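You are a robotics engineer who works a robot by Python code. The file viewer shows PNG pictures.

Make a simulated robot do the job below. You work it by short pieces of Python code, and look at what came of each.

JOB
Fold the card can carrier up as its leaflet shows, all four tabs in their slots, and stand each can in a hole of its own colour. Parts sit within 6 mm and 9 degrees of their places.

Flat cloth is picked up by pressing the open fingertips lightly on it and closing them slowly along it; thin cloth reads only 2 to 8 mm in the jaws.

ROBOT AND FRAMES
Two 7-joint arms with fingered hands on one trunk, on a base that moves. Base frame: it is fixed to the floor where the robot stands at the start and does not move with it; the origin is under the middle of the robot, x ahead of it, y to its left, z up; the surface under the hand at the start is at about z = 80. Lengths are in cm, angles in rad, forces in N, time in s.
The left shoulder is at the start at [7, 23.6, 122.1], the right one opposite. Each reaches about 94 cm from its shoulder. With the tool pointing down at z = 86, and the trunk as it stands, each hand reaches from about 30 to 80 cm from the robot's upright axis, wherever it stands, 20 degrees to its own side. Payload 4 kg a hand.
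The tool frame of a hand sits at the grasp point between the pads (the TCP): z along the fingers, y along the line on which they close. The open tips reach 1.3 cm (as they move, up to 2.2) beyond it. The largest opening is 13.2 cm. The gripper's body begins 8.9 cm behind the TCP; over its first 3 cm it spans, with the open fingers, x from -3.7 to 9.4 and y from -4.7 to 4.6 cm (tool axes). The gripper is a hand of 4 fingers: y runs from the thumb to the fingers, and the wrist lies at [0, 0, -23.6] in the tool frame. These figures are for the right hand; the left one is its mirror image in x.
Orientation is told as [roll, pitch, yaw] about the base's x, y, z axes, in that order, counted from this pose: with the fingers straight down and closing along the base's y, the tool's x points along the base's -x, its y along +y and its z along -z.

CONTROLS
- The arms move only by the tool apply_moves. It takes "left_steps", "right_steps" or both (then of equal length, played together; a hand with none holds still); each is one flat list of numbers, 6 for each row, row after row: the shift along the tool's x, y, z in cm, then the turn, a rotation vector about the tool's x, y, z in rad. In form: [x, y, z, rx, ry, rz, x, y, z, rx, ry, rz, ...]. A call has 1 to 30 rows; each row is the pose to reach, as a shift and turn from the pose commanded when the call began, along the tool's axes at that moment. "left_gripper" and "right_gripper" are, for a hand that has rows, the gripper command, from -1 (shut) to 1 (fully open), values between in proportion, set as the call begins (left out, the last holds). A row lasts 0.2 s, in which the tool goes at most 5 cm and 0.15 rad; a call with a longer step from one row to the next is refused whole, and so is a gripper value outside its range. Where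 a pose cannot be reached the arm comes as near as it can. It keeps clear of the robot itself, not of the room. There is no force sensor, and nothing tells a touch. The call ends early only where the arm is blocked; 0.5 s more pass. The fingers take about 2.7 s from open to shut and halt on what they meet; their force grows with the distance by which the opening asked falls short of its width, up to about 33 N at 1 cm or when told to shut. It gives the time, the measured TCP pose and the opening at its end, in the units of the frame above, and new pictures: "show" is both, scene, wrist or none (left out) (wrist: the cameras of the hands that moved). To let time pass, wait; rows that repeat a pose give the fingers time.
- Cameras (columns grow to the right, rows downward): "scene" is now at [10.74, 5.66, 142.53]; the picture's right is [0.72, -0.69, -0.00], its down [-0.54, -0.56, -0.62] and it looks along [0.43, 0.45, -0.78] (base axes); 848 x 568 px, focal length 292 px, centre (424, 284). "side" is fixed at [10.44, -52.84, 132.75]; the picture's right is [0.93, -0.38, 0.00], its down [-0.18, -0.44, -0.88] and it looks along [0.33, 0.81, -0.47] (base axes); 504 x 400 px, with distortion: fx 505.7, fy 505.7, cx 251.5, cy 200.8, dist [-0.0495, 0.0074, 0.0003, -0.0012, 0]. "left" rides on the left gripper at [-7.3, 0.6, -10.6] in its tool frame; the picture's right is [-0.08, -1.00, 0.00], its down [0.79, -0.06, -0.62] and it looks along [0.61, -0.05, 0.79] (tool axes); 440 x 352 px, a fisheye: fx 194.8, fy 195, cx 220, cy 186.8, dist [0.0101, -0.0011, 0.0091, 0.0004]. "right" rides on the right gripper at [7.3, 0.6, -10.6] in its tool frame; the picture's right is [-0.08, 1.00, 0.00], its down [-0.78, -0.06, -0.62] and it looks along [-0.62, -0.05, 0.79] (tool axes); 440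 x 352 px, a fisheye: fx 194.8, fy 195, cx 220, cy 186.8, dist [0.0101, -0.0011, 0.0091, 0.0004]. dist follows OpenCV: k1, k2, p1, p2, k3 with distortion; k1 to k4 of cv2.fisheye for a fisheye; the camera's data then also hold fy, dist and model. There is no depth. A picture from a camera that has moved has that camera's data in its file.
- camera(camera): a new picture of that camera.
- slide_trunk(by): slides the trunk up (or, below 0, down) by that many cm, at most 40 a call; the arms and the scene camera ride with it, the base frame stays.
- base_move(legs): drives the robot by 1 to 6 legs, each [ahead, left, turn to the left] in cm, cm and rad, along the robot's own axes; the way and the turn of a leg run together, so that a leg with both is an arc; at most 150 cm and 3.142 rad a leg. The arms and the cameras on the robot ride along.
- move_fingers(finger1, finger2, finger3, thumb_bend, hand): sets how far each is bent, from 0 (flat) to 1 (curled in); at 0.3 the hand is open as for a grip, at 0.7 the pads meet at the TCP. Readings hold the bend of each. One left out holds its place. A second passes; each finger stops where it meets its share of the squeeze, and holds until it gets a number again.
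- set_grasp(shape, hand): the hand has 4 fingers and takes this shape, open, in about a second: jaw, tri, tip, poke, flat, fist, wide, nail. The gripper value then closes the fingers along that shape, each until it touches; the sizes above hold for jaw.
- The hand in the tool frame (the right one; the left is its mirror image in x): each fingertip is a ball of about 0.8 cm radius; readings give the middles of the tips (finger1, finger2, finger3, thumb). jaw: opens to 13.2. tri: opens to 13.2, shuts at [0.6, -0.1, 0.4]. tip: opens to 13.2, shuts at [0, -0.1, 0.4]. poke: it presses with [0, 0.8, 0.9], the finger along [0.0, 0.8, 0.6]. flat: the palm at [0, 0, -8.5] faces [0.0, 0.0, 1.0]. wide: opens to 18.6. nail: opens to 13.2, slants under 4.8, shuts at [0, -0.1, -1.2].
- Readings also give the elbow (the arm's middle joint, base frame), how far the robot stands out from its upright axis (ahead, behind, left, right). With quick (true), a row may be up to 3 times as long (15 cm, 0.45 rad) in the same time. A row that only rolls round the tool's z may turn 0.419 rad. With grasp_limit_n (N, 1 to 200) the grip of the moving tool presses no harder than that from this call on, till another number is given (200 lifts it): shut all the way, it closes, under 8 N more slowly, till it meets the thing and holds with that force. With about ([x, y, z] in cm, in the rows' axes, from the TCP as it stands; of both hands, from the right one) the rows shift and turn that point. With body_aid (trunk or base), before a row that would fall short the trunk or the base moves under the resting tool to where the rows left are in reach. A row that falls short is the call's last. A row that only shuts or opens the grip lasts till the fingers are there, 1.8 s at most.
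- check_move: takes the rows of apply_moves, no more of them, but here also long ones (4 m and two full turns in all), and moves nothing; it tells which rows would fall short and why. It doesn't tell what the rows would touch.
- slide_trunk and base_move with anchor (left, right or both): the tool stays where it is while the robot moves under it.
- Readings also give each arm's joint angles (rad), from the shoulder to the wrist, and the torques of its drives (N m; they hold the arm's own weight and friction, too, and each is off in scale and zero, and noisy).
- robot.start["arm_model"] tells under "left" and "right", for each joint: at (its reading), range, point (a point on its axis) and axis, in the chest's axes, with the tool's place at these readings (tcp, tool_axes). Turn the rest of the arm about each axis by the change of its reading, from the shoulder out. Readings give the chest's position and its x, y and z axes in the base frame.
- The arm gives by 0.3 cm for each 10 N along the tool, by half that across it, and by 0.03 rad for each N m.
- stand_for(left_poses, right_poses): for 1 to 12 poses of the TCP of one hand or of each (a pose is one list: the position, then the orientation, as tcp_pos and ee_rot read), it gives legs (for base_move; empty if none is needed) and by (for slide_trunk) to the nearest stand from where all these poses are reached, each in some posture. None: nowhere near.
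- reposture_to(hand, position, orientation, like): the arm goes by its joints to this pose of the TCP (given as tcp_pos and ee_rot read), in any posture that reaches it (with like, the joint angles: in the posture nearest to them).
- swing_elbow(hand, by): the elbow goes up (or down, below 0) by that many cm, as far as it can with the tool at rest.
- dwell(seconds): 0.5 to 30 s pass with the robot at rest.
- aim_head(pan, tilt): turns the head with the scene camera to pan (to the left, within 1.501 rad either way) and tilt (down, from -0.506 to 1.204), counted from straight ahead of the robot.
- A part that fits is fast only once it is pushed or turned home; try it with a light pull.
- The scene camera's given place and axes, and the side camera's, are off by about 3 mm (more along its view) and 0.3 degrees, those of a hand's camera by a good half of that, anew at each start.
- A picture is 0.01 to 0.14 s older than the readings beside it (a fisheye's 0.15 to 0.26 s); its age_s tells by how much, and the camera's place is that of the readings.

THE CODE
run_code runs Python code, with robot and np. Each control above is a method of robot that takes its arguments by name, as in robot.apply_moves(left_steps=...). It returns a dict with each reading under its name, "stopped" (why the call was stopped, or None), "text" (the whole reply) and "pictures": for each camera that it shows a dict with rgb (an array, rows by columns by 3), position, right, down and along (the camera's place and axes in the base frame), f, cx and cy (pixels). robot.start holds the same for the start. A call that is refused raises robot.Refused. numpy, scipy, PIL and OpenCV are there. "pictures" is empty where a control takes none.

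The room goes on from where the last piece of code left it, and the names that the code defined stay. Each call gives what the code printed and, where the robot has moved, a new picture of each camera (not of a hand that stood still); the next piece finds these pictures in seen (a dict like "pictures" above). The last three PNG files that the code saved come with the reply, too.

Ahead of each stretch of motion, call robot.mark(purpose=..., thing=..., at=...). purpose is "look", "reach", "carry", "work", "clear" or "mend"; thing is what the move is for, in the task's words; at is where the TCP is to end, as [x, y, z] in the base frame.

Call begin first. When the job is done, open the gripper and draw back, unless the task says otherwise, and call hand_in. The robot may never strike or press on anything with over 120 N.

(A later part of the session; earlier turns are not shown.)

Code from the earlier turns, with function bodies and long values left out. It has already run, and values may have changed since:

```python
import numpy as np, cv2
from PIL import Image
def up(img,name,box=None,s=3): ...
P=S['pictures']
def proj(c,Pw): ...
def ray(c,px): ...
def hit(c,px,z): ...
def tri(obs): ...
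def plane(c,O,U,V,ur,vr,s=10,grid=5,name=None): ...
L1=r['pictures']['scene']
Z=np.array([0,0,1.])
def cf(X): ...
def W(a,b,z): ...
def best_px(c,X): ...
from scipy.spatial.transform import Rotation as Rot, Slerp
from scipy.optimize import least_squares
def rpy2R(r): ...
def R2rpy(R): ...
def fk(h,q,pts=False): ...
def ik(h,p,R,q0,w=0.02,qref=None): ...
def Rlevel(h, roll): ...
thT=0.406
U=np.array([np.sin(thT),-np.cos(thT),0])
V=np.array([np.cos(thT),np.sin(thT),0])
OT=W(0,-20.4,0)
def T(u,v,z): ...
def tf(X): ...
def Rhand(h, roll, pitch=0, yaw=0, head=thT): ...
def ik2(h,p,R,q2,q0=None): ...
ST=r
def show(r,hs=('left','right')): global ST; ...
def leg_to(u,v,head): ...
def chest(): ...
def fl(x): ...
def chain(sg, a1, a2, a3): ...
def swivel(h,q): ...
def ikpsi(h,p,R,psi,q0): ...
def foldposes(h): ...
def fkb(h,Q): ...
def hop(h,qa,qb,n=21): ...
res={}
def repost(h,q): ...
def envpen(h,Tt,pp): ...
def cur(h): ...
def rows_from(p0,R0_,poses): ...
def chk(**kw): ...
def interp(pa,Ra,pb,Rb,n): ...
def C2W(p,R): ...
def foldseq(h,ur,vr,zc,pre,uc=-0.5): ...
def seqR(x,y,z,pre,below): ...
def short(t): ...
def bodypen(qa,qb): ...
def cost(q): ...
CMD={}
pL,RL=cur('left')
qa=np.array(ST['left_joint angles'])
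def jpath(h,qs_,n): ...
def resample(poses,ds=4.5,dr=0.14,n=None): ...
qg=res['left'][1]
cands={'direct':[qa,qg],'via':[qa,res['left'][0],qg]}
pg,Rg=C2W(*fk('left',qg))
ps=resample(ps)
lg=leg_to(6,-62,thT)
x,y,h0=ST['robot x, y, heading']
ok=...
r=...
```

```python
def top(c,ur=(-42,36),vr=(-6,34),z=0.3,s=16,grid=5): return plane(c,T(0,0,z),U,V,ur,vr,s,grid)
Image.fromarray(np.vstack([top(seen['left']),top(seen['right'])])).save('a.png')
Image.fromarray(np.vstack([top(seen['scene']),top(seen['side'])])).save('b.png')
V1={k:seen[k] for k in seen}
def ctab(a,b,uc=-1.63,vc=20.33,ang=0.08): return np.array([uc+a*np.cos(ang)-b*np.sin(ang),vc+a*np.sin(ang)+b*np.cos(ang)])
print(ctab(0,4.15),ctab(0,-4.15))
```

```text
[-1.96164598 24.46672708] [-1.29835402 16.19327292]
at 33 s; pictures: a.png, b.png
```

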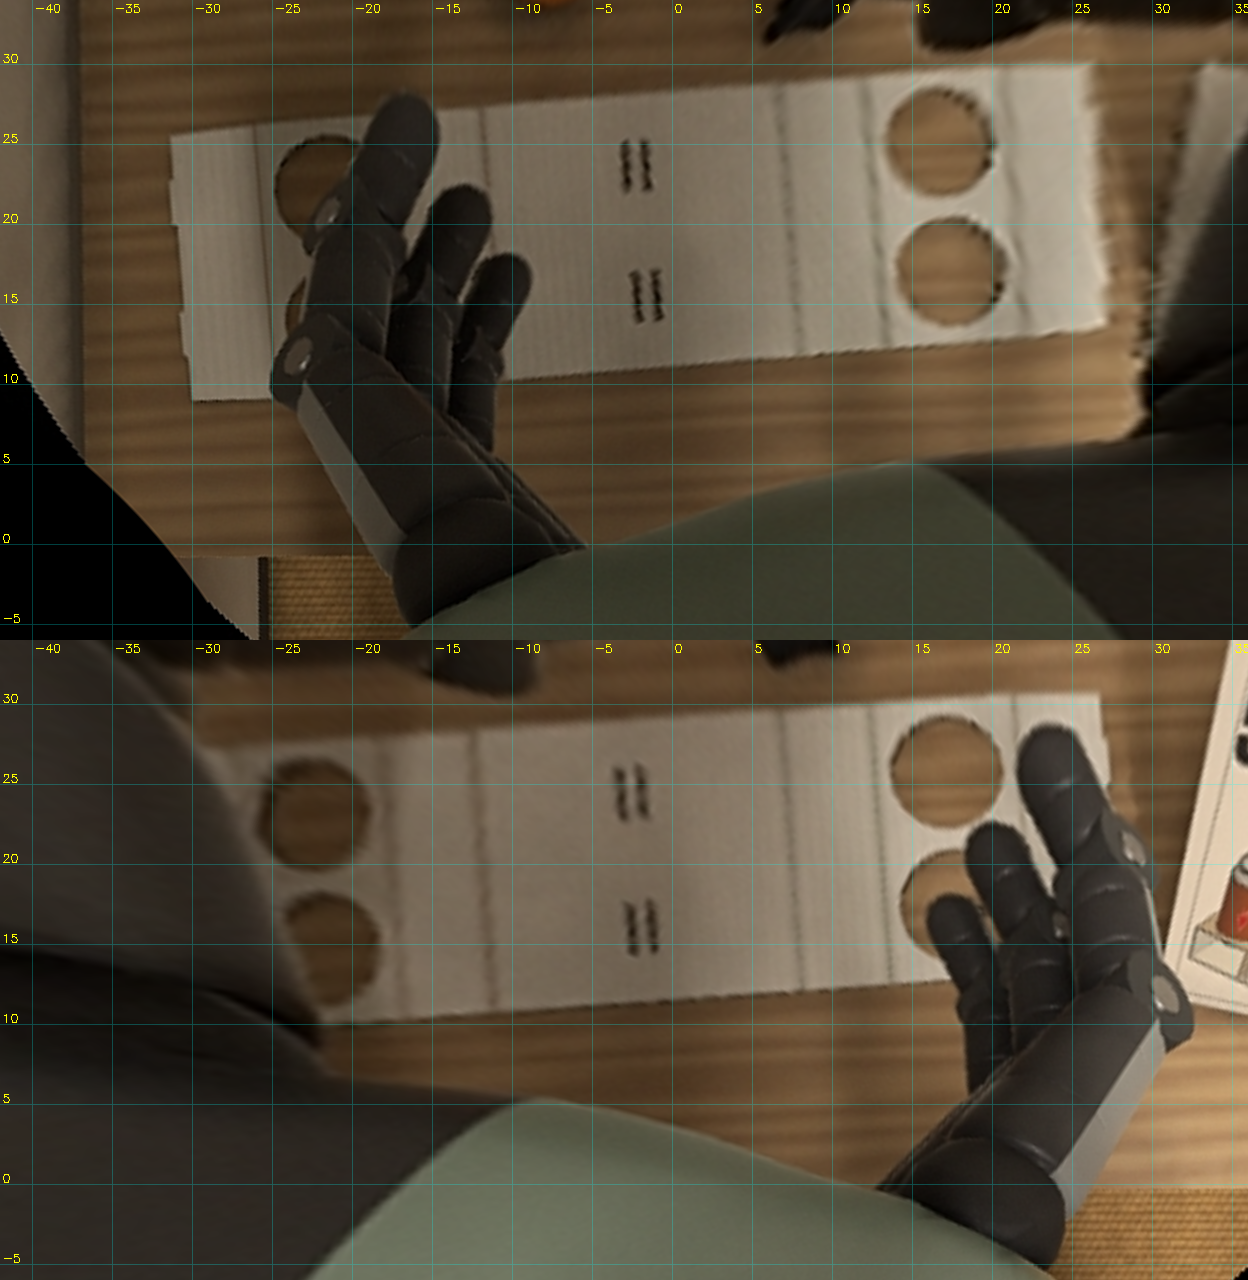

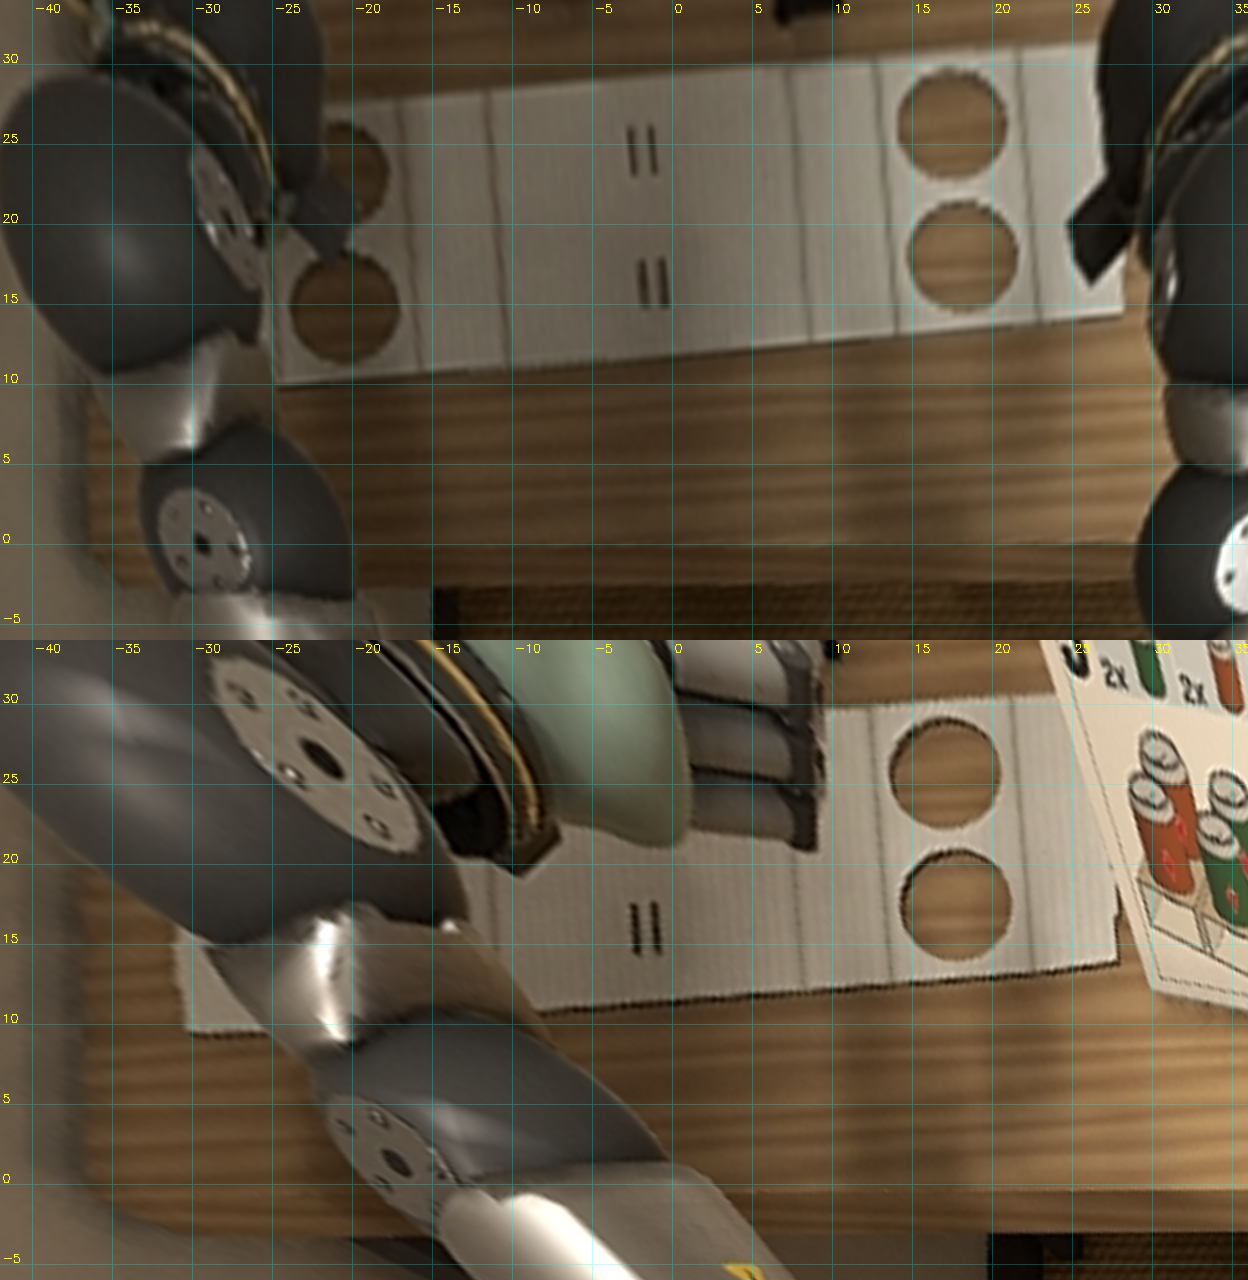

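```python
from scipy.ndimage import map_coordinates, gaussian_filter1d
DIM=dict(c1=9.45,c2=15.0,c3=23.85,e=29.2,w=8.65,hr=3.5,hb=4.15,sa=0.62,wt=8.35)
def model_pts(D):
    # rows: a,b,na,nb,kind (0 edge: light inside -> dark along n, 1 dark ridge)
    o=[]
    for sg in (-1,1):
        ha=(D['c2']+D['c3'])/2
        for sb in (-1,1):
            for t in np.arange(0,2*np.pi,np.pi/10): o.append([sg*ha+D['hr']*np.cos(t),sb*D['hb']+D['hr']*np.sin(t),-np.cos(t),-np.sin(t),0])
            for a in np.arange(1,23.5,1.7): o.append([sg*a,sb*D['w'],0,sb,0])
            for b in (0.8,1.8,6.7,7.6): o.append([sg*D['e'],sb*b,sg,0,0])
            for b in (-0.8,0,0.8): o.append([sg*D['sa'],sb*D['hb']+b,1,0,1])
        for k in ('c1','c2','c3'):
            for b in np.linspace(-7.5,7.5,9): o.append([sg*D[k],b,1,0,1])
    return np.array(o)
def card2W(cp_,ab):
    u,v,z,ang=cp_; a,b=ab[...,0],ab[...,1]
    return OT+(u+a*np.cos(ang)-b*np.sin(ang))[...,None]*U+(v+a*np.sin(ang)+b*np.cos(ang))[...,None]*V+z*Z
def adj(c,d):
    # d: shift (cm) and turn (rad) in the camera's own axes
    M=np.c_[c['right'],c['down'],c['along']]; u_,_,vt=np.linalg.svd(M); M=u_@vt
    M2=M@Rot.from_rotvec(d[3:]).as_matrix(); c2=dict(c); c2['position']=np.asarray(c['position'])+M@d[:3]
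    c2['right'],c2['down'],c2['along']=M2.T; return c2
def detect(c,X,N,kind,rng_=0.8):
    img=np.asarray(c['rgb']).astype(float); g=np.log(img[...,2]+8)
    ts=np.linspace(-rng_,rng_,41); px=proj(c,X[:,None]+ts[None,:,None]*N[:,None])
    H,Wd=g.shape; ok=(px[...,0].min(1)>2)&(px[...,0].max(1)<Wd-3)&(px[...,1].min(1)>2)&(px[...,1].max(1)<H-3)&((X-c['position'])@c['along']>2)
    pr=map_coordinates(img[...,2],[px[...,1],px[...,0]],order=3,mode='nearest')
    rd=map_coordinates(img[...,0],[px[...,1],px[...,0]],order=1,mode='nearest')
    out=np.full((len(X),2),np.nan); nn=np.zeros((len(X),2))
    for i in np.where(ok)[0]:
        L=np.linalg.norm(px[i,-1]-px[i,0]); sig=max(0.6,0.5*40/L); p=gaussian_filter1d(pr[i],sig,mode='nearest')
        if kind[i]==0:
            s=-np.gradient(p); j=np.argmax(s[2:-2])+2; k=max(2,int(1.5*40/L)); 
            good=p[max(j-k,0)]>1.3*p[min(j+k,40)] and p[max(j-k,0)]>50
        else:
            s=gaussian_filter1d(pr[i],sig*3+2,mode='nearest')-p; j=np.argmax(s[2:-2])+2; good=s[j]>2.0 and np.median(p)>55
        if not good or j<=2 or j>=38: continue
        den=s[j-1]-2*s[j]+s[j+1]; dj=0.5*(s[j-1]-s[j+1])/den if abs(den)>1e-9 else 0
        out[i]=proj(c,X[i]+(ts[j]+dj*(ts[1]-ts[0]))*N[i])
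    return out
def normals2d(c,X,Tg):
    t=proj(c,X+0.05*Tg)-proj(c,X); t/=np.linalg.norm(t,axis=1)[:,None]+1e-12; return np.c_[-t[:,1],t[:,0]]
def flat_obs(c,cp_,D,rng_):
    m=model_pts(D); X=card2W(cp_,m[:,:2]); N=card2W(cp_,m[:,:2]+m[:,2:4])-X
    r_=np.where((m[:,4]==1)&(np.abs(m[:,0])<1),min(rng_,0.55),rng_)
    o=detect(c,X,N,m[:,4],rng_); sl=(m[:,4]==1)&(np.abs(m[:,0])<1)
    if rng_>0.55: o[sl]=np.nan
    return o,normals2d(c,X,np.cross(Z,N))
def fit_cam(c,cp_,D,d0=None):
    d=np.zeros(6) if d0 is None else d0
    for rg in (1.1,0.9,0.7,0.5):
        o,n=flat_obs(adj(c,d),cp_,D,rg); ok=~np.isnan(o[:,0]); X=card2W(cp_,model_pts(D)[:,:2])
        f=lambda d: np.r_[((proj(adj(c,d),X[ok])-o[ok])*n[ok]).sum(1)/0.3,d[:3]/0.5,d[3:]/0.02]
        d=least_squares(f,d,loss='cauchy').x
    e=f(d)[:-6]*0.3; return d,o,n,np.median(np.abs(e)),ok.sum()
card=np.array([-1.8,20.0,0.35,0.08])
views=[('scene',P['scene']),('scene',L1),('scene',V1['scene']),('side',P['side']),('left',P['left']),('left',V1['left']),('right',P['right']),('right',V1['right'])]
OB=[]
for nm,c in views:
    d,o,n,e,k=fit_cam(c,card,DIM); OB.append((nm,c,o,n)); print(nm,np.round(d[:3],2),np.round(d[3:],4),round(e,2),k)
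keys=['c1','c2','c3','e','w','hr','hb','sa']; cams=['scene','side','left','right']
def unpack(x):
    D=dict(DIM); D.update(zip(keys,x[4:12])); return x[:4],D,dict(zip(cams,x[12:36].reshape(4,6))),x[36:].reshape(-1,6)
def fB(x,raw=False):
    cp_,D,mt,pv=unpack(x); X=card2W(cp_,model_pts(D)[:,:2]); out=[]; pri=[]
    for i,(nm,c,o,n) in enumerate(OB):
        ok=~np.isnan(o[:,0]); e=((proj(adj(c,mt[nm]+pv[i]),X[ok])-o[ok])*n[ok]).sum(1)/0.3
        out.append(np.sign(e)*np.sqrt(np.log1p(e*e))*0.5)
        pri.append(pv[i]/(np.r_[[.1]*3,[.003]*3]*(0.05 if nm=='side' else 1)))
    for nm in cams: pri.append(mt[nm]/(np.r_[.3,.3,.5,[.006]*3]*(1 if nm in('scene','side') else .6)))
    return np.concatenate(out+pri)
x0=np.r_[card,[DIM[k] for k in keys],np.zeros(24+6*len(OB))]
def fB0(x):
    cp_,D,mt,pv=unpack(x); X=card2W(cp_,model_pts(D)[:,:2]); out=[]; pri=[]
    for i,(nm,c,o,n) in enumerate(OB):
        ok=~np.isnan(o[:,0]); out.append(np.clip(((proj(adj(c,mt[nm]+pv[i]),X[ok])-o[ok])*n[ok]).sum(1),-8,8)*0.3)
        pri.append(pv[i]/np.r_[[.1]*3,[.003]*3])
    for nm in cams: pri.append(mt[nm]/np.r_[.3,.3,.5,[.006]*3])
    return np.concatenate(out+pri)
x1=least_squares(fB0,x0,x_scale='jac').x; sB=least_squares(fB,x1,x_scale='jac')
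cp_,D,MT,pv=unpack(sB.x); print(np.round(cp_,3),{k:round(v,2) for k,v in D.items()})
for k in MT: print(k,np.round(MT[k],3))
print(np.round(pv,3))
```

```text
scene [-0.23 -0.07 -0.35] [-0.0024 -0.0019  0.0012] 0.08 203
scene [-0.27  0.02 -0.45] [-0.0035 -0.0004  0.0008] 0.09 203
scene [-0.22  0.11 -0.58] [-0.0024 -0.0012  0.0016] 0.1 184
side [ 0.21 -0.17 -0.24] [-0.0019 -0.0014 -0.0001] 0.1 200
left [-0.55  0.06 -0.37] [-0.0065  0.0045 -0.0027] 0.1 203
left [ 0.17 -0.43 -0.2 ] [-0.0034  0.0027 -0.0012] 0.12 158
right [0.5  0.46 0.13] [-0.0025  0.0062 -0.0047] 0.12 139
right [-0.14 -0.25  0.25] [-0.006   0.0072 -0.0054] 0.09 164
[-1.447 19.622  0.333  0.078] {'c1': np.float64(9.39), 'c2': np.float64(14.88), 'c3': np.float64(23.68), 'e': np.float64(28.97), 'w': np.float64(8.59), 'hr': np.float64(3.49), 'hb': np.float64(4.09), 'sa': np.float64(0.62), 'wt': 8.35}
scene [-0.113  0.298 -0.081 -0.003  0.001  0.003]
side [-0.021  0.072  0.07  -0.002  0.     0.001]
left [ 0.139  0.067  0.058 -0.004  0.002 -0.   ]
right [ 0.172  0.066  0.199 -0.002  0.004 -0.002]
[[-0.012  0.004  0.014  0.    -0.001  0.   ]
 [-0.001  0.024  0.008 -0.001  0.001 -0.   ]
 [ 0.001  0.005 -0.025  0.     0.     0.001]
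 [-0.     0.     0.    -0.     0.     0.   ]
 [-0.02   0.024  0.007 -0.002 -0.    -0.001]
 [ 0.062 -0.004 -0.001 -0.001  0.002  0.001]
 [ 0.021  0.021  0.008 -0.001  0.001 -0.   ]
 [ 0.032 -0.001  0.014 -0.001  0.002 -0.002]]
at 33 s; pictures: none, as the robot has not moved
```

```python
DIM.update(c1=9.4,c2=14.9,c3=23.7,e=29.0,w=8.6,hr=3.5,hb=4.1); HB,HW,HT,HF=9.4,5.5,8.8,5.3; card=cp_.copy()
def cam(nm,src=None): return adj((src or seen)[nm],MT[nm])
ims=[plane(cam('left',V1),T(0,0,0),U,V,(-44,-20),(-6,30),20,2),plane(cam('left',P),T(0,0,0),U,V,(-44,-20),(-6,30),20,2),plane(cam('right',V1),T(0,0,0),U,V,(20,44),(-6,30),20,2)]
Image.fromarray(np.hstack(ims)).save('a.png')
ims=[plane(cam('left',V1),T(0,0,-80),U,V,(-50,-26),(-40,-4),20,2),plane(cam('left',P),T(0,0,-80),U,V,(-50,-26),(-120,-84),20,2),plane(cam('right',P),T(0,0,0),U,V,(20,44),(-6,30),20,2)]
Image.fromarray(np.hstack(ims)).save('b.png')
ims=[plane(cam('scene',V1),T(0,0,-80),U,V,(-50,-26),(-10,26),20,2),plane(cam('side',V1),T(0,60,0),U,Z,(-50,-26),(0,36),20,2),plane(cam('scene',V1),T(0,60,0),U,Z,(-50,-26),(0,36),20,2)]
Image.fromarray(np.hstack(ims)).save('c.png')
```

```text
at 33 s; pictures: a.png, b.png, c.png
```

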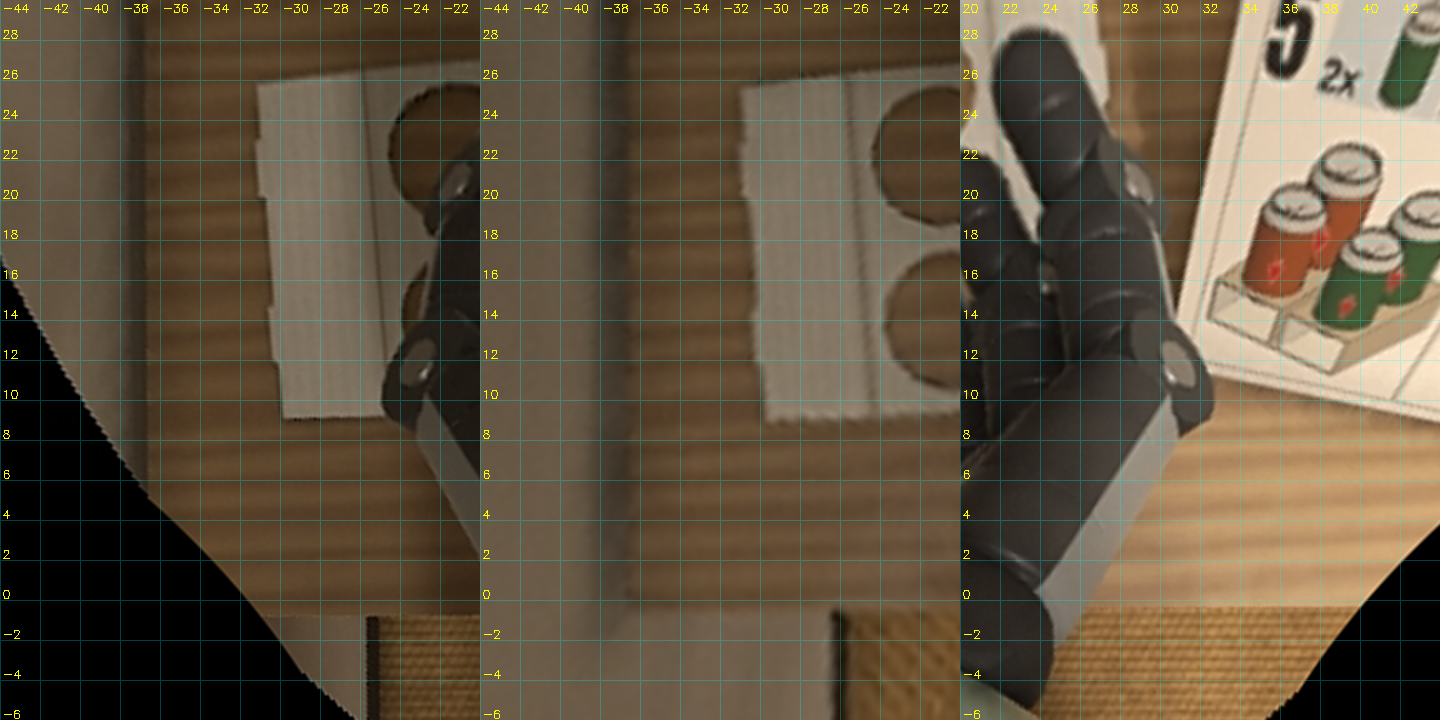

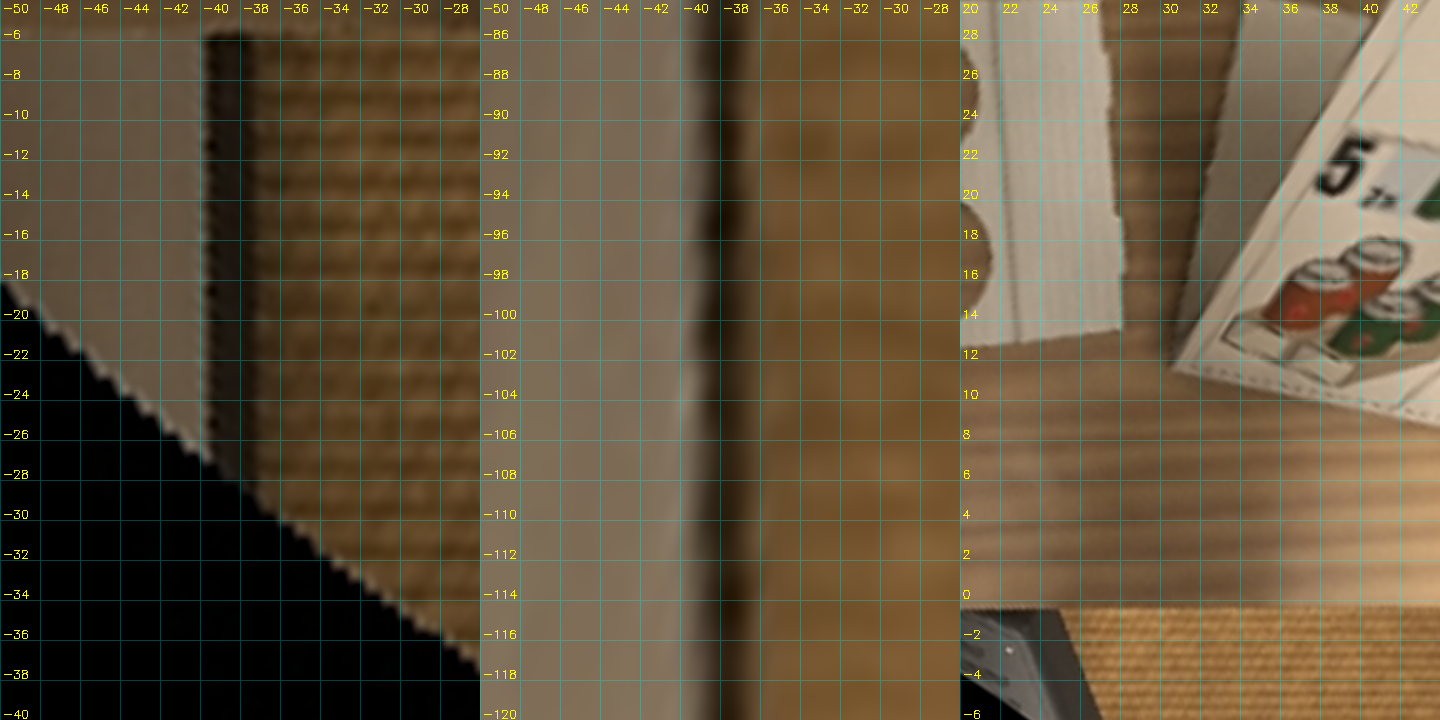

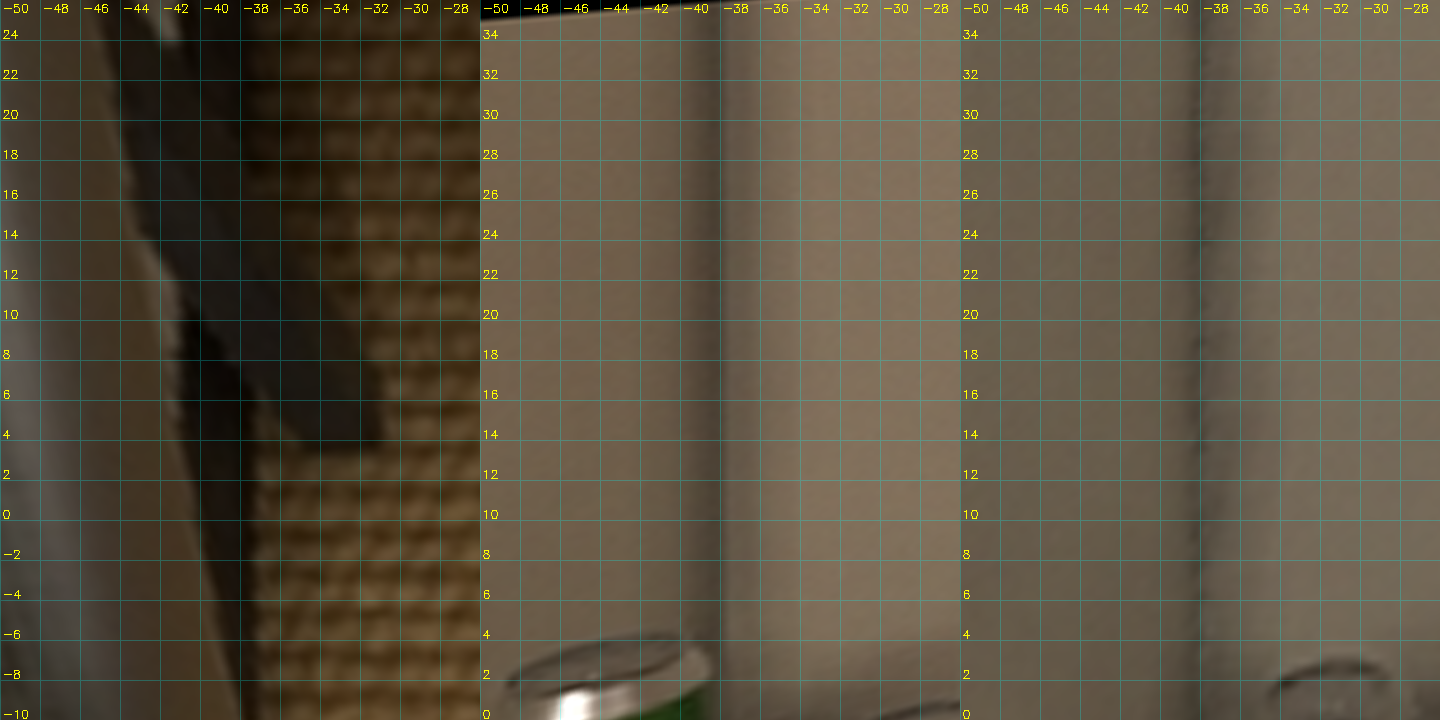

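```python
HS=('left','right'); SG={'left':-1,'right':1}
def dens(p0,R0_,wps):
    # wps: (p,R[,ds[,dr]]) ; returns fine poses and row-time of each
    Ps=[np.asarray(p0,float)]; Rs=[R0_]; s=[0.]
    for w in wps:
        p,R=np.asarray(w[0],float),w[1]; ds=w[2] if len(w)>2 else 4.0; dr=w[3] if len(w)>3 else 0.135
        s.append(s[-1]+max(np.linalg.norm(p-Ps[-1])/ds,Rot.from_matrix(Rs[-1].T@R).magnitude()/dr,1e-4)); Ps.append(p); Rs.append(R)
    return np.array(Ps),Rot.from_matrix(np.array(Rs)),np.array(s)
def plan(paths,sync=True):
    st={h:(cur(h) if (sync is True or (sync and h in sync) or h not in CMD) else CMD[h]) for h in paths}
    dd={h:dens(*st[h],paths[h]) for h in paths}
    if len(dd)==2 and len(paths['left'])==len(paths['right']):
        s=np.r_[0,np.cumsum(np.maximum(np.diff(dd['left'][2]),np.diff(dd['right'][2])))]
        dd={h:(dd[h][0],dd[h][1],s) for h in dd}
    n=max(1,int(np.ceil(max(d[2][-1] for d in dd.values())-1e-6))); out={}
    for h,(Ps,Rs,s) in dd.items():
        t=np.minimum(np.linspace(0,s[-1],n+1)[1:],s[-1])
        out[h]=list(zip(np.stack([np.interp(t,s,Ps[:,i]) for i in range(3)],1),Slerp(s,Rs)(t).as_matrix()))
    return st,out,n
def go(paths,grip=None,sync=True,check=True,dry=False,**kw):
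    st,out,n=plan(paths,sync)
    if check or dry:
        k=max(1,int(np.ceil(n/30)))
        t=chk(**{h+'_steps':rows_from(*st[h],out[h][k-1::k][:29]+([out[h][-1]] if n%k or n//k>29 else [])) for h in out})
        if dry or 'every row' not in t: print('rows',n,t); return None
    nc=int(np.ceil(n/30)); b=np.linspace(0,n,nc+1).astype(int)
    for i in range(nc):
        a={h+'_steps':rows_from(*st[h],out[h][b[i]:b[i+1]]) for h in out}
        if i==0 and grip: a.update({h+'_gripper':float(g) for h,g in grip.items()})
        r=robot.apply_moves(**a,**kw)
        for h in out: st[h]=out[h][b[i+1]-1]; CMD[h]=st[h]
        if r['stopped']: break
    show(r,tuple(out))
    for h in out:
        p,R=cur(h); print('  ',h,'rows',n,'err',np.round(tf(p)-tf(CMD[h][0]),2),np.round(Rot.from_matrix(R@CMD[h][1].T).as_rotvec()@np.c_[U,V,Z],3))
    return r
def tips(h):
    p,R=cur(h); return p+np.array(ST[h+'_fingertips'])@R.T
def gval(w): return w/6.6-1
def dragpose(h,cp_,dz):
    R=Rhand(h,0.7,0.6); X=card2W(cp_,np.array([SG[h]*12.15,-1.0]))+(0.8+dz)*Z
    return X-R@np.array([-SG[h]*2.3,3.4,0.5]),R
robot.mark(purpose="reach",thing="the card can carrier",at=fl(dragpose('right',card,1)[0]))
r=go({h:[dragpose(h,card,3.5),dragpose(h,card,1.0)+(1.5,)] for h in HS})
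for h in HS: print(tf(tips(h)).tolist())
```

```text
t 36.0 stopped None base [-28.67, -7.85, 0.399] [  6.4  -61.89] chest z 122.21
left tcp [-13.27  19.62   5.82] rot [-0.845, -0.565, 1.53] w 5.19 q [0.494, -0.155, 0.059, 1.339, 0.169, -0.834, 2.189] elb [-12.14 -35.93  13.16] tq [17.1, -1.48, -0.51, 9.0, -0.53, 0.81, -0.03]
right tcp [10.31 21.58  5.79] rot [-0.839, 0.559, 2.415] w 5.22 q [0.684, -0.152, -0.468, 1.023, 0.374, -0.789, 2.588] elb [ 23.36 -30.84  17.49] tq [20.49, -5.73, 0.82, 8.02, 0.23, 0.69, -0.03]
   left rows 8 err [-0.22  0.04  0.04] [ 0.005  0.003 -0.005]
   right rows 8 err [0.   0.12 0.01] [-0.002  0.001 -0.007]
[[-17.2, 19.37, 4.66], [-15.47, 18.58, 3.37], [-13.75, 17.73, 2.22], [-10.94, 21.43, 7.83]]
[[14.23, 21.39, 4.59], [12.53, 20.54, 3.34], [10.68, 19.67, 2.16], [8.03, 23.44, 7.84]]
at 36 s; pictures: scene, right, left, side
```

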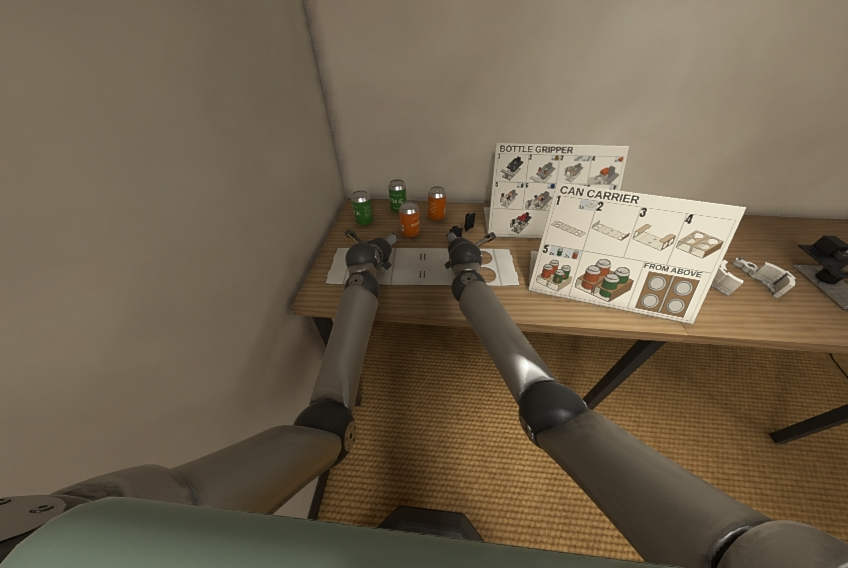

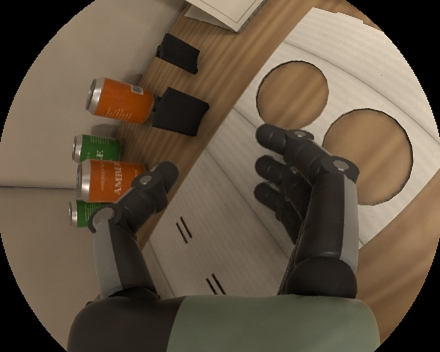

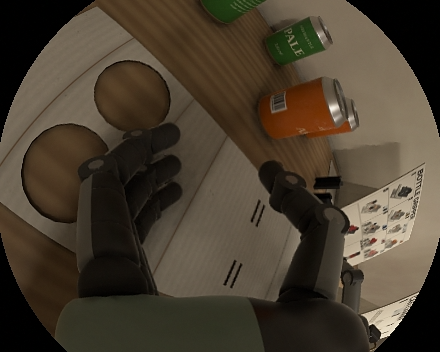

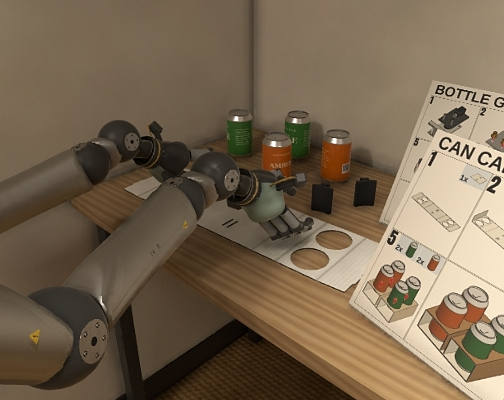

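```python
V2=dict(seen)
for nm in HS:
    d,o,n,e,k=fit_cam(seen[nm],card,DIM,MT[nm].copy()); OB.append((nm,seen[nm],o,n)); print(nm,np.round(d-MT[nm],3),round(e,2),k)
sB=least_squares(fB,np.r_[sB.x,np.zeros(12)],x_scale='jac')
cp_,D,MT,pv=unpack(sB.x); print(np.round(cp_,3),{k:round(float(v),2) for k,v in D.items()})
for k in MT: print(k,np.round(MT[k],3))
card=cp_.copy()
goal=np.array([-0.1,4.8,card[2],0.006]); mid=np.array([-1.2,9.0,card[2],0.015])
if abs(card[2]-0.33)<0.15:
    robot.mark(purpose="carry",thing="the card can carrier",at=fl(dragpose('right',goal,-0.3)[0]))
    r=go({h:[dragpose(h,card,-0.3)+(0.5,),dragpose(h,card,-0.3)+(1,),dragpose(h,card*0.93+mid*0.07,-0.3)+(0.6,),dragpose(h,mid,-0.3)+(1.5,),dragpose(h,goal,-0.3)+(1.0,)] for h in HS})
    for h in HS: print(tf(tips(h)).tolist(),r[h+'_fingertips'])
```

```text
left [-0.006  0.112 -0.094 -0.     0.004  0.002] 0.1 68
right [ 0.081  0.015 -0.097  0.001  0.001 -0.003] 0.14 99
[-1.496 19.663  0.276  0.078] {'c1': 9.4, 'c2': 14.9, 'c3': 23.7, 'e': 29.0, 'w': 8.6, 'hr': 3.5, 'hb': 4.1, 'sa': 0.62, 'wt': 8.35}
scene [-0.111  0.326 -0.102 -0.003  0.     0.002]
side [-0.02   0.09   0.007 -0.002  0.     0.001]
left [ 0.097  0.074  0.03  -0.003  0.003 -0.   ]
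right [ 0.199  0.068  0.208 -0.002  0.005 -0.003]
t 39.7 stopped None base [-28.67, -7.85, 0.399] [  6.4  -61.89] chest z 122.13
left tcp [-11.52   5.66   4.68] rot [-0.84, -0.558, 1.533] w 5.24 q [0.094, -0.115, -0.115, 1.841, 0.29, -0.951, 2.196] elb [-12.78 -48.63   8.03] tq [8.74, -2.21, -0.59, 7.45, -0.39, 0.3, -0.01]
right tcp [11.81  5.67  4.61] rot [-0.841, 0.559, 2.424] w 5.17 q [0.307, 0.052, -0.703, 1.672, 0.71, -0.983, 2.428] elb [ 29.82 -42.53   9.77] tq [11.2, -4.64, 1.75, 5.66, 0.13, 0.02, -0.04]
   left rows 16 err [0.29 0.04 0.25] [-0.002 -0.002  0.001]
   right rows 16 err [ 0.19 -0.1   0.18] [-0.001  0.001  0.003]
[[-15.45, 5.37, 3.5], [-13.71, 4.58, 2.23], [-12.02, 3.81, 0.93], [-9.21, 7.49, 6.69]] [[-2.28, 3.39, 0.43], [0.01, 3.42, 0.5], [2.28, 3.49, 0.6], [0.04, -3.55, 0.37]]
[[15.73, 5.52, 3.41], [14.04, 4.66, 2.16], [12.18, 3.86, 1.01], [9.51, 7.51, 6.66]] [[2.3, 3.35, 0.54], [0.03, 3.42, 0.54], [-2.29, 3.29, 0.54], [0.0, -3.57, 0.36]]
at 40 s; pictures: scene, right, left, side
```

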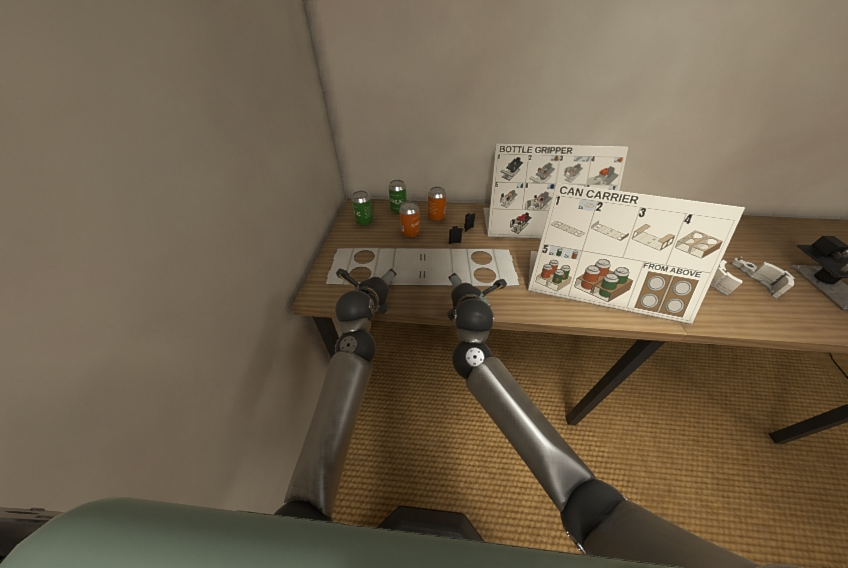

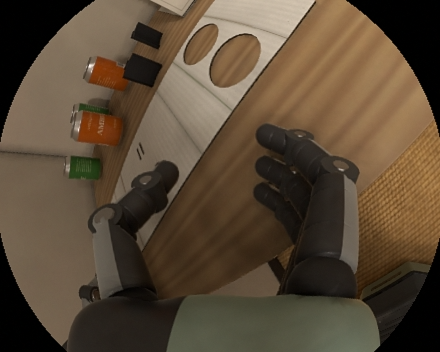

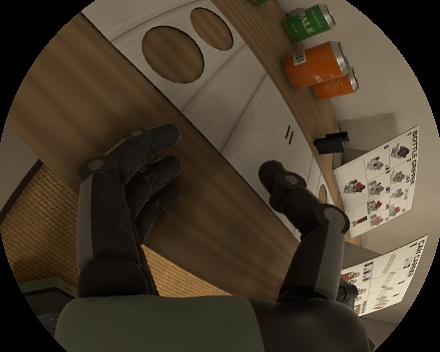

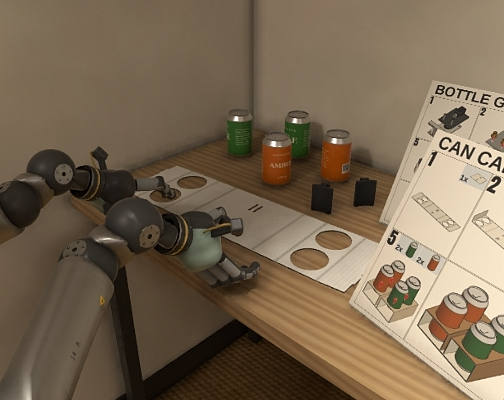

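```python
def fit_card(cs,c0):
    c0=np.array(c0,float); X2=model_pts(DIM)[:,:2]
    for rg in (1.1,0.8,0.5):
        ob=[(c,)+flat_obs(c,c0,DIM,rg) for c in cs]
        def f(x):
            X=card2W(np.r_[x[:2],c0[2],x[2]],X2); out=[]
            for c,o,n in ob:
                ok=~np.isnan(o[:,0]); out.append(((proj(c,X[ok])-o[ok])*n[ok]).sum(1)/0.3)
            return np.concatenate(out)
        s=least_squares(f,np.r_[c0[:2],c0[3]],loss='cauchy'); c0[[0,1,3]]=s.x
    return c0,np.median(np.abs(s.fun))*0.3,len(s.fun)
for nm in ('side','scene'):
    print(nm,'before',fit_card([cam(nm,V1)],card),'\n   after',fit_card([cam(nm)],card))
for nm in HS: print(nm,fit_card([cam(nm)],card))
up(seen['side']['rgb'],'a.png',(120,160,320,310),6)
up(np.clip(np.asarray(seen['right']['rgb'])*1.8,0,255),'b.png',(220,100,400,290),6)
print(V2 and ST['left_joint torques'])
```

```text
side before (array([-1.500507  , 19.67762283,  0.27558112,  0.0773112 ]), np.float64(0.08512065188327123), 105) 
   after (array([-1.50563792, 19.54962907,  0.27558112,  0.07920555]), np.float64(0.09493268501336015), 189)
scene before (array([-1.52976617, 19.69075034,  0.27558112,  0.07911166]), np.float64(0.11414978195956489), 183) 
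   after (array([-1.49137454, 19.54738408,  0.27558112,  0.07936229]), np.float64(0.1023823304922092), 186)
left (array([-1.35994582, 19.45825271,  0.27558112,  0.0799862 ]), np.float64(0.12157082072743625), 131)
right (array([-1.51990928, 19.48130046,  0.27558112,  0.07712676]), np.float64(0.12853292835086974), 123)
[8.74, -2.21, -0.59, 7.45, -0.39, 0.3, -0.01]
at 40 s; pictures: a.png, b.png
```

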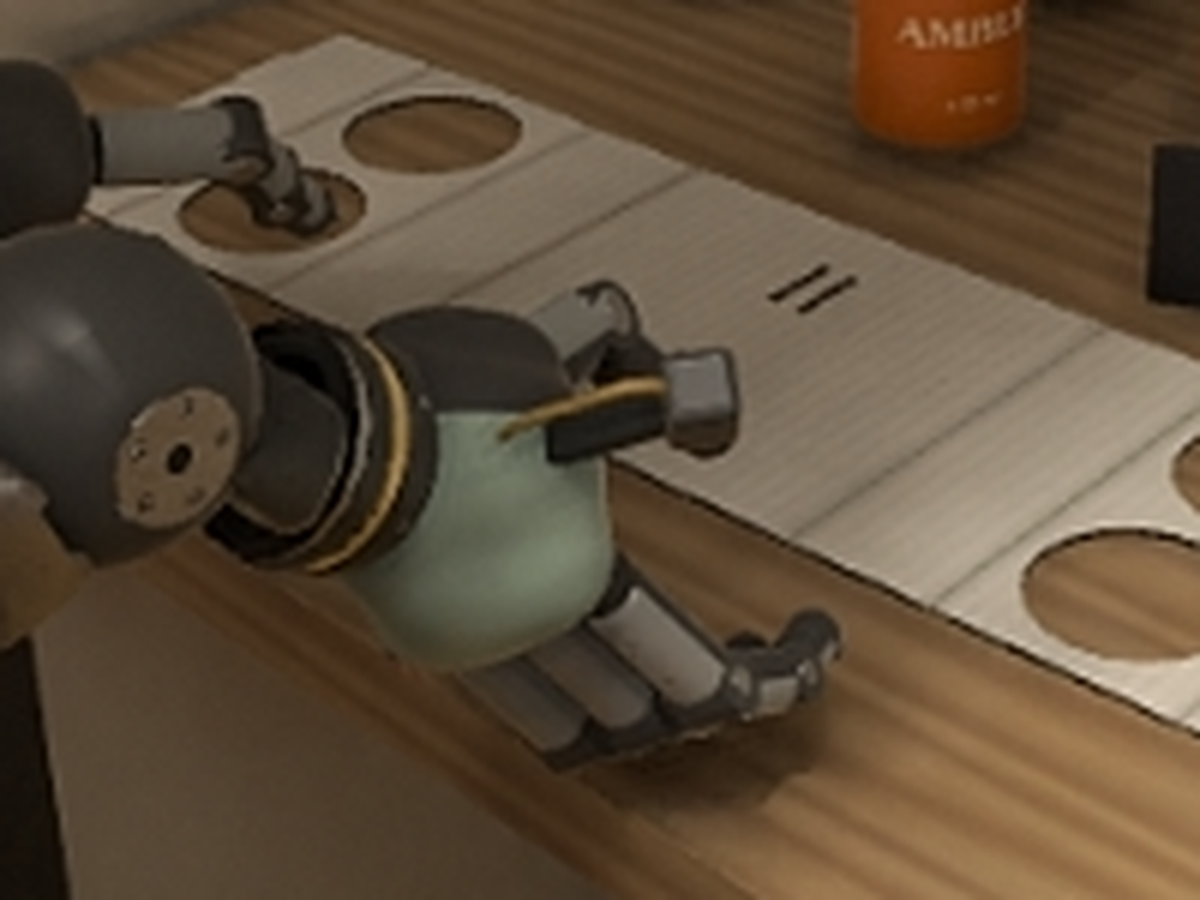

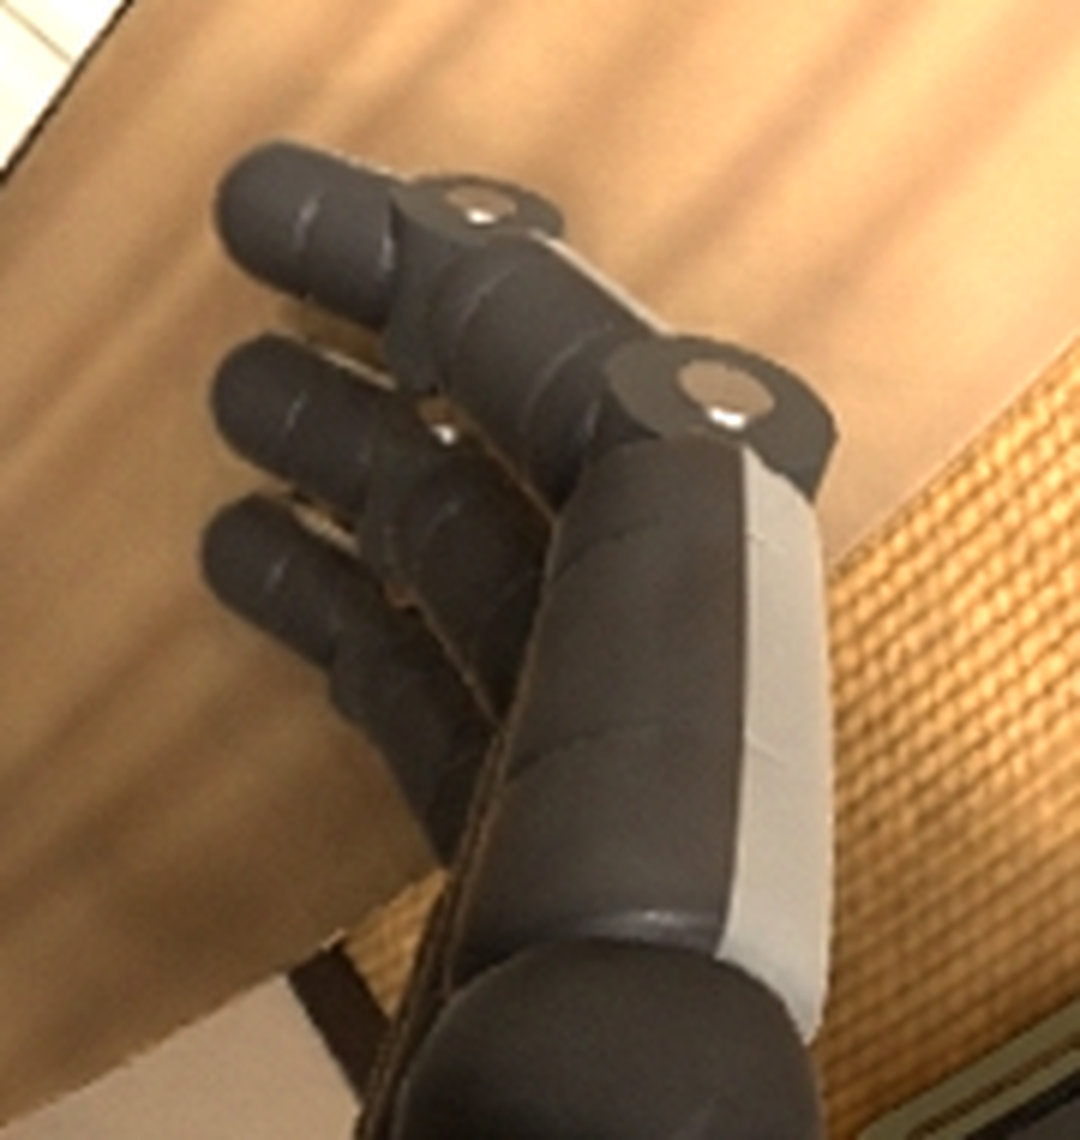

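```python
card,_,_=fit_card([cam('side'),cam('scene')],card); print(card)
def hookpose(h,cp_,b,dz):
    R=Rhand(h,0.7,0.72); X=card2W(np.r_[cp_[:2],0,cp_[3]],np.array([SG[h]*19.3,b]))+(0.8+dz)*Z
    return X-R@np.array([-SG[h]*2.3,7.4,0.5]),R
robot.mark(purpose="mend",thing="the card can carrier",at=fl(hookpose('right',card,-5.5,0)[0]))
r=go({h:[(cur(h)[0]+2.5*Z,cur(h)[1],1.2),hookpose(h,card,-6.5,3.0)+(2.0,),hookpose(h,card,-5.6,1.2)+(1.0,),hookpose(h,card,-5.6,0.0)+(0.5,)] for h in HS},grip={h:1 for h in HS})
for h in HS: print(tf(tips(h)).tolist(),r[h+'_fingertips'])
up(seen['side']['rgb'],'a.png',(120,150,370,300),5)
```

```text
[-1.4998862  19.54828146  0.27558112  0.07923732]
t 43.0 stopped None base [-28.67, -7.85, 0.399] [  6.4  -61.89] chest z 121.96
left tcp [-17.6   16.64   6.69] rot [-0.71, -0.506, 1.469] w 13.15 q [0.492, -0.101, 0.101, 1.447, 0.143, -1.079, 2.187] elb [-13.57 -35.85  12.87] tq [13.35, 0.15, -0.19, 5.09, -0.08, 0.08, 0.12]
right tcp [14.97 19.89  6.78] rot [-0.715, 0.514, 2.487] w 13.17 q [0.644, -0.136, -0.325, 1.168, 0.353, -0.977, 2.428] elb [ 24.36 -32.06  16.54] tq [17.1, -5.62, 0.0, 5.75, 0.0, 0.04, 0.15]
   left rows 14 err [-0.31 -0.13  0.19] [-0.005  0.003  0.003]
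   right rows 14 err [-0.2   0.06  0.28] [ 0.002 -0.008  0.002]
[[-24.13, 14.2, 3.24], [-22.39, 13.26, 2.14], [-20.49, 12.44, 1.1], [-12.74, 20.76, 10.8]] [[-2.28, 7.42, 0.49], [-0.02, 7.41, 0.51], [2.29, 7.19, 0.58], [-0.03, -7.57, 0.34]]
[[21.54, 17.56, 3.46], [19.82, 16.61, 2.22], [17.95, 15.71, 1.12], [9.95, 23.95, 10.82]] [[2.37, 7.34, 0.45], [0.05, 7.41, 0.54], [-2.29, 7.27, 0.58], [-0.1, -7.6, 0.38]]
at 43 s; pictures: scene, right, left, side, a.png
```

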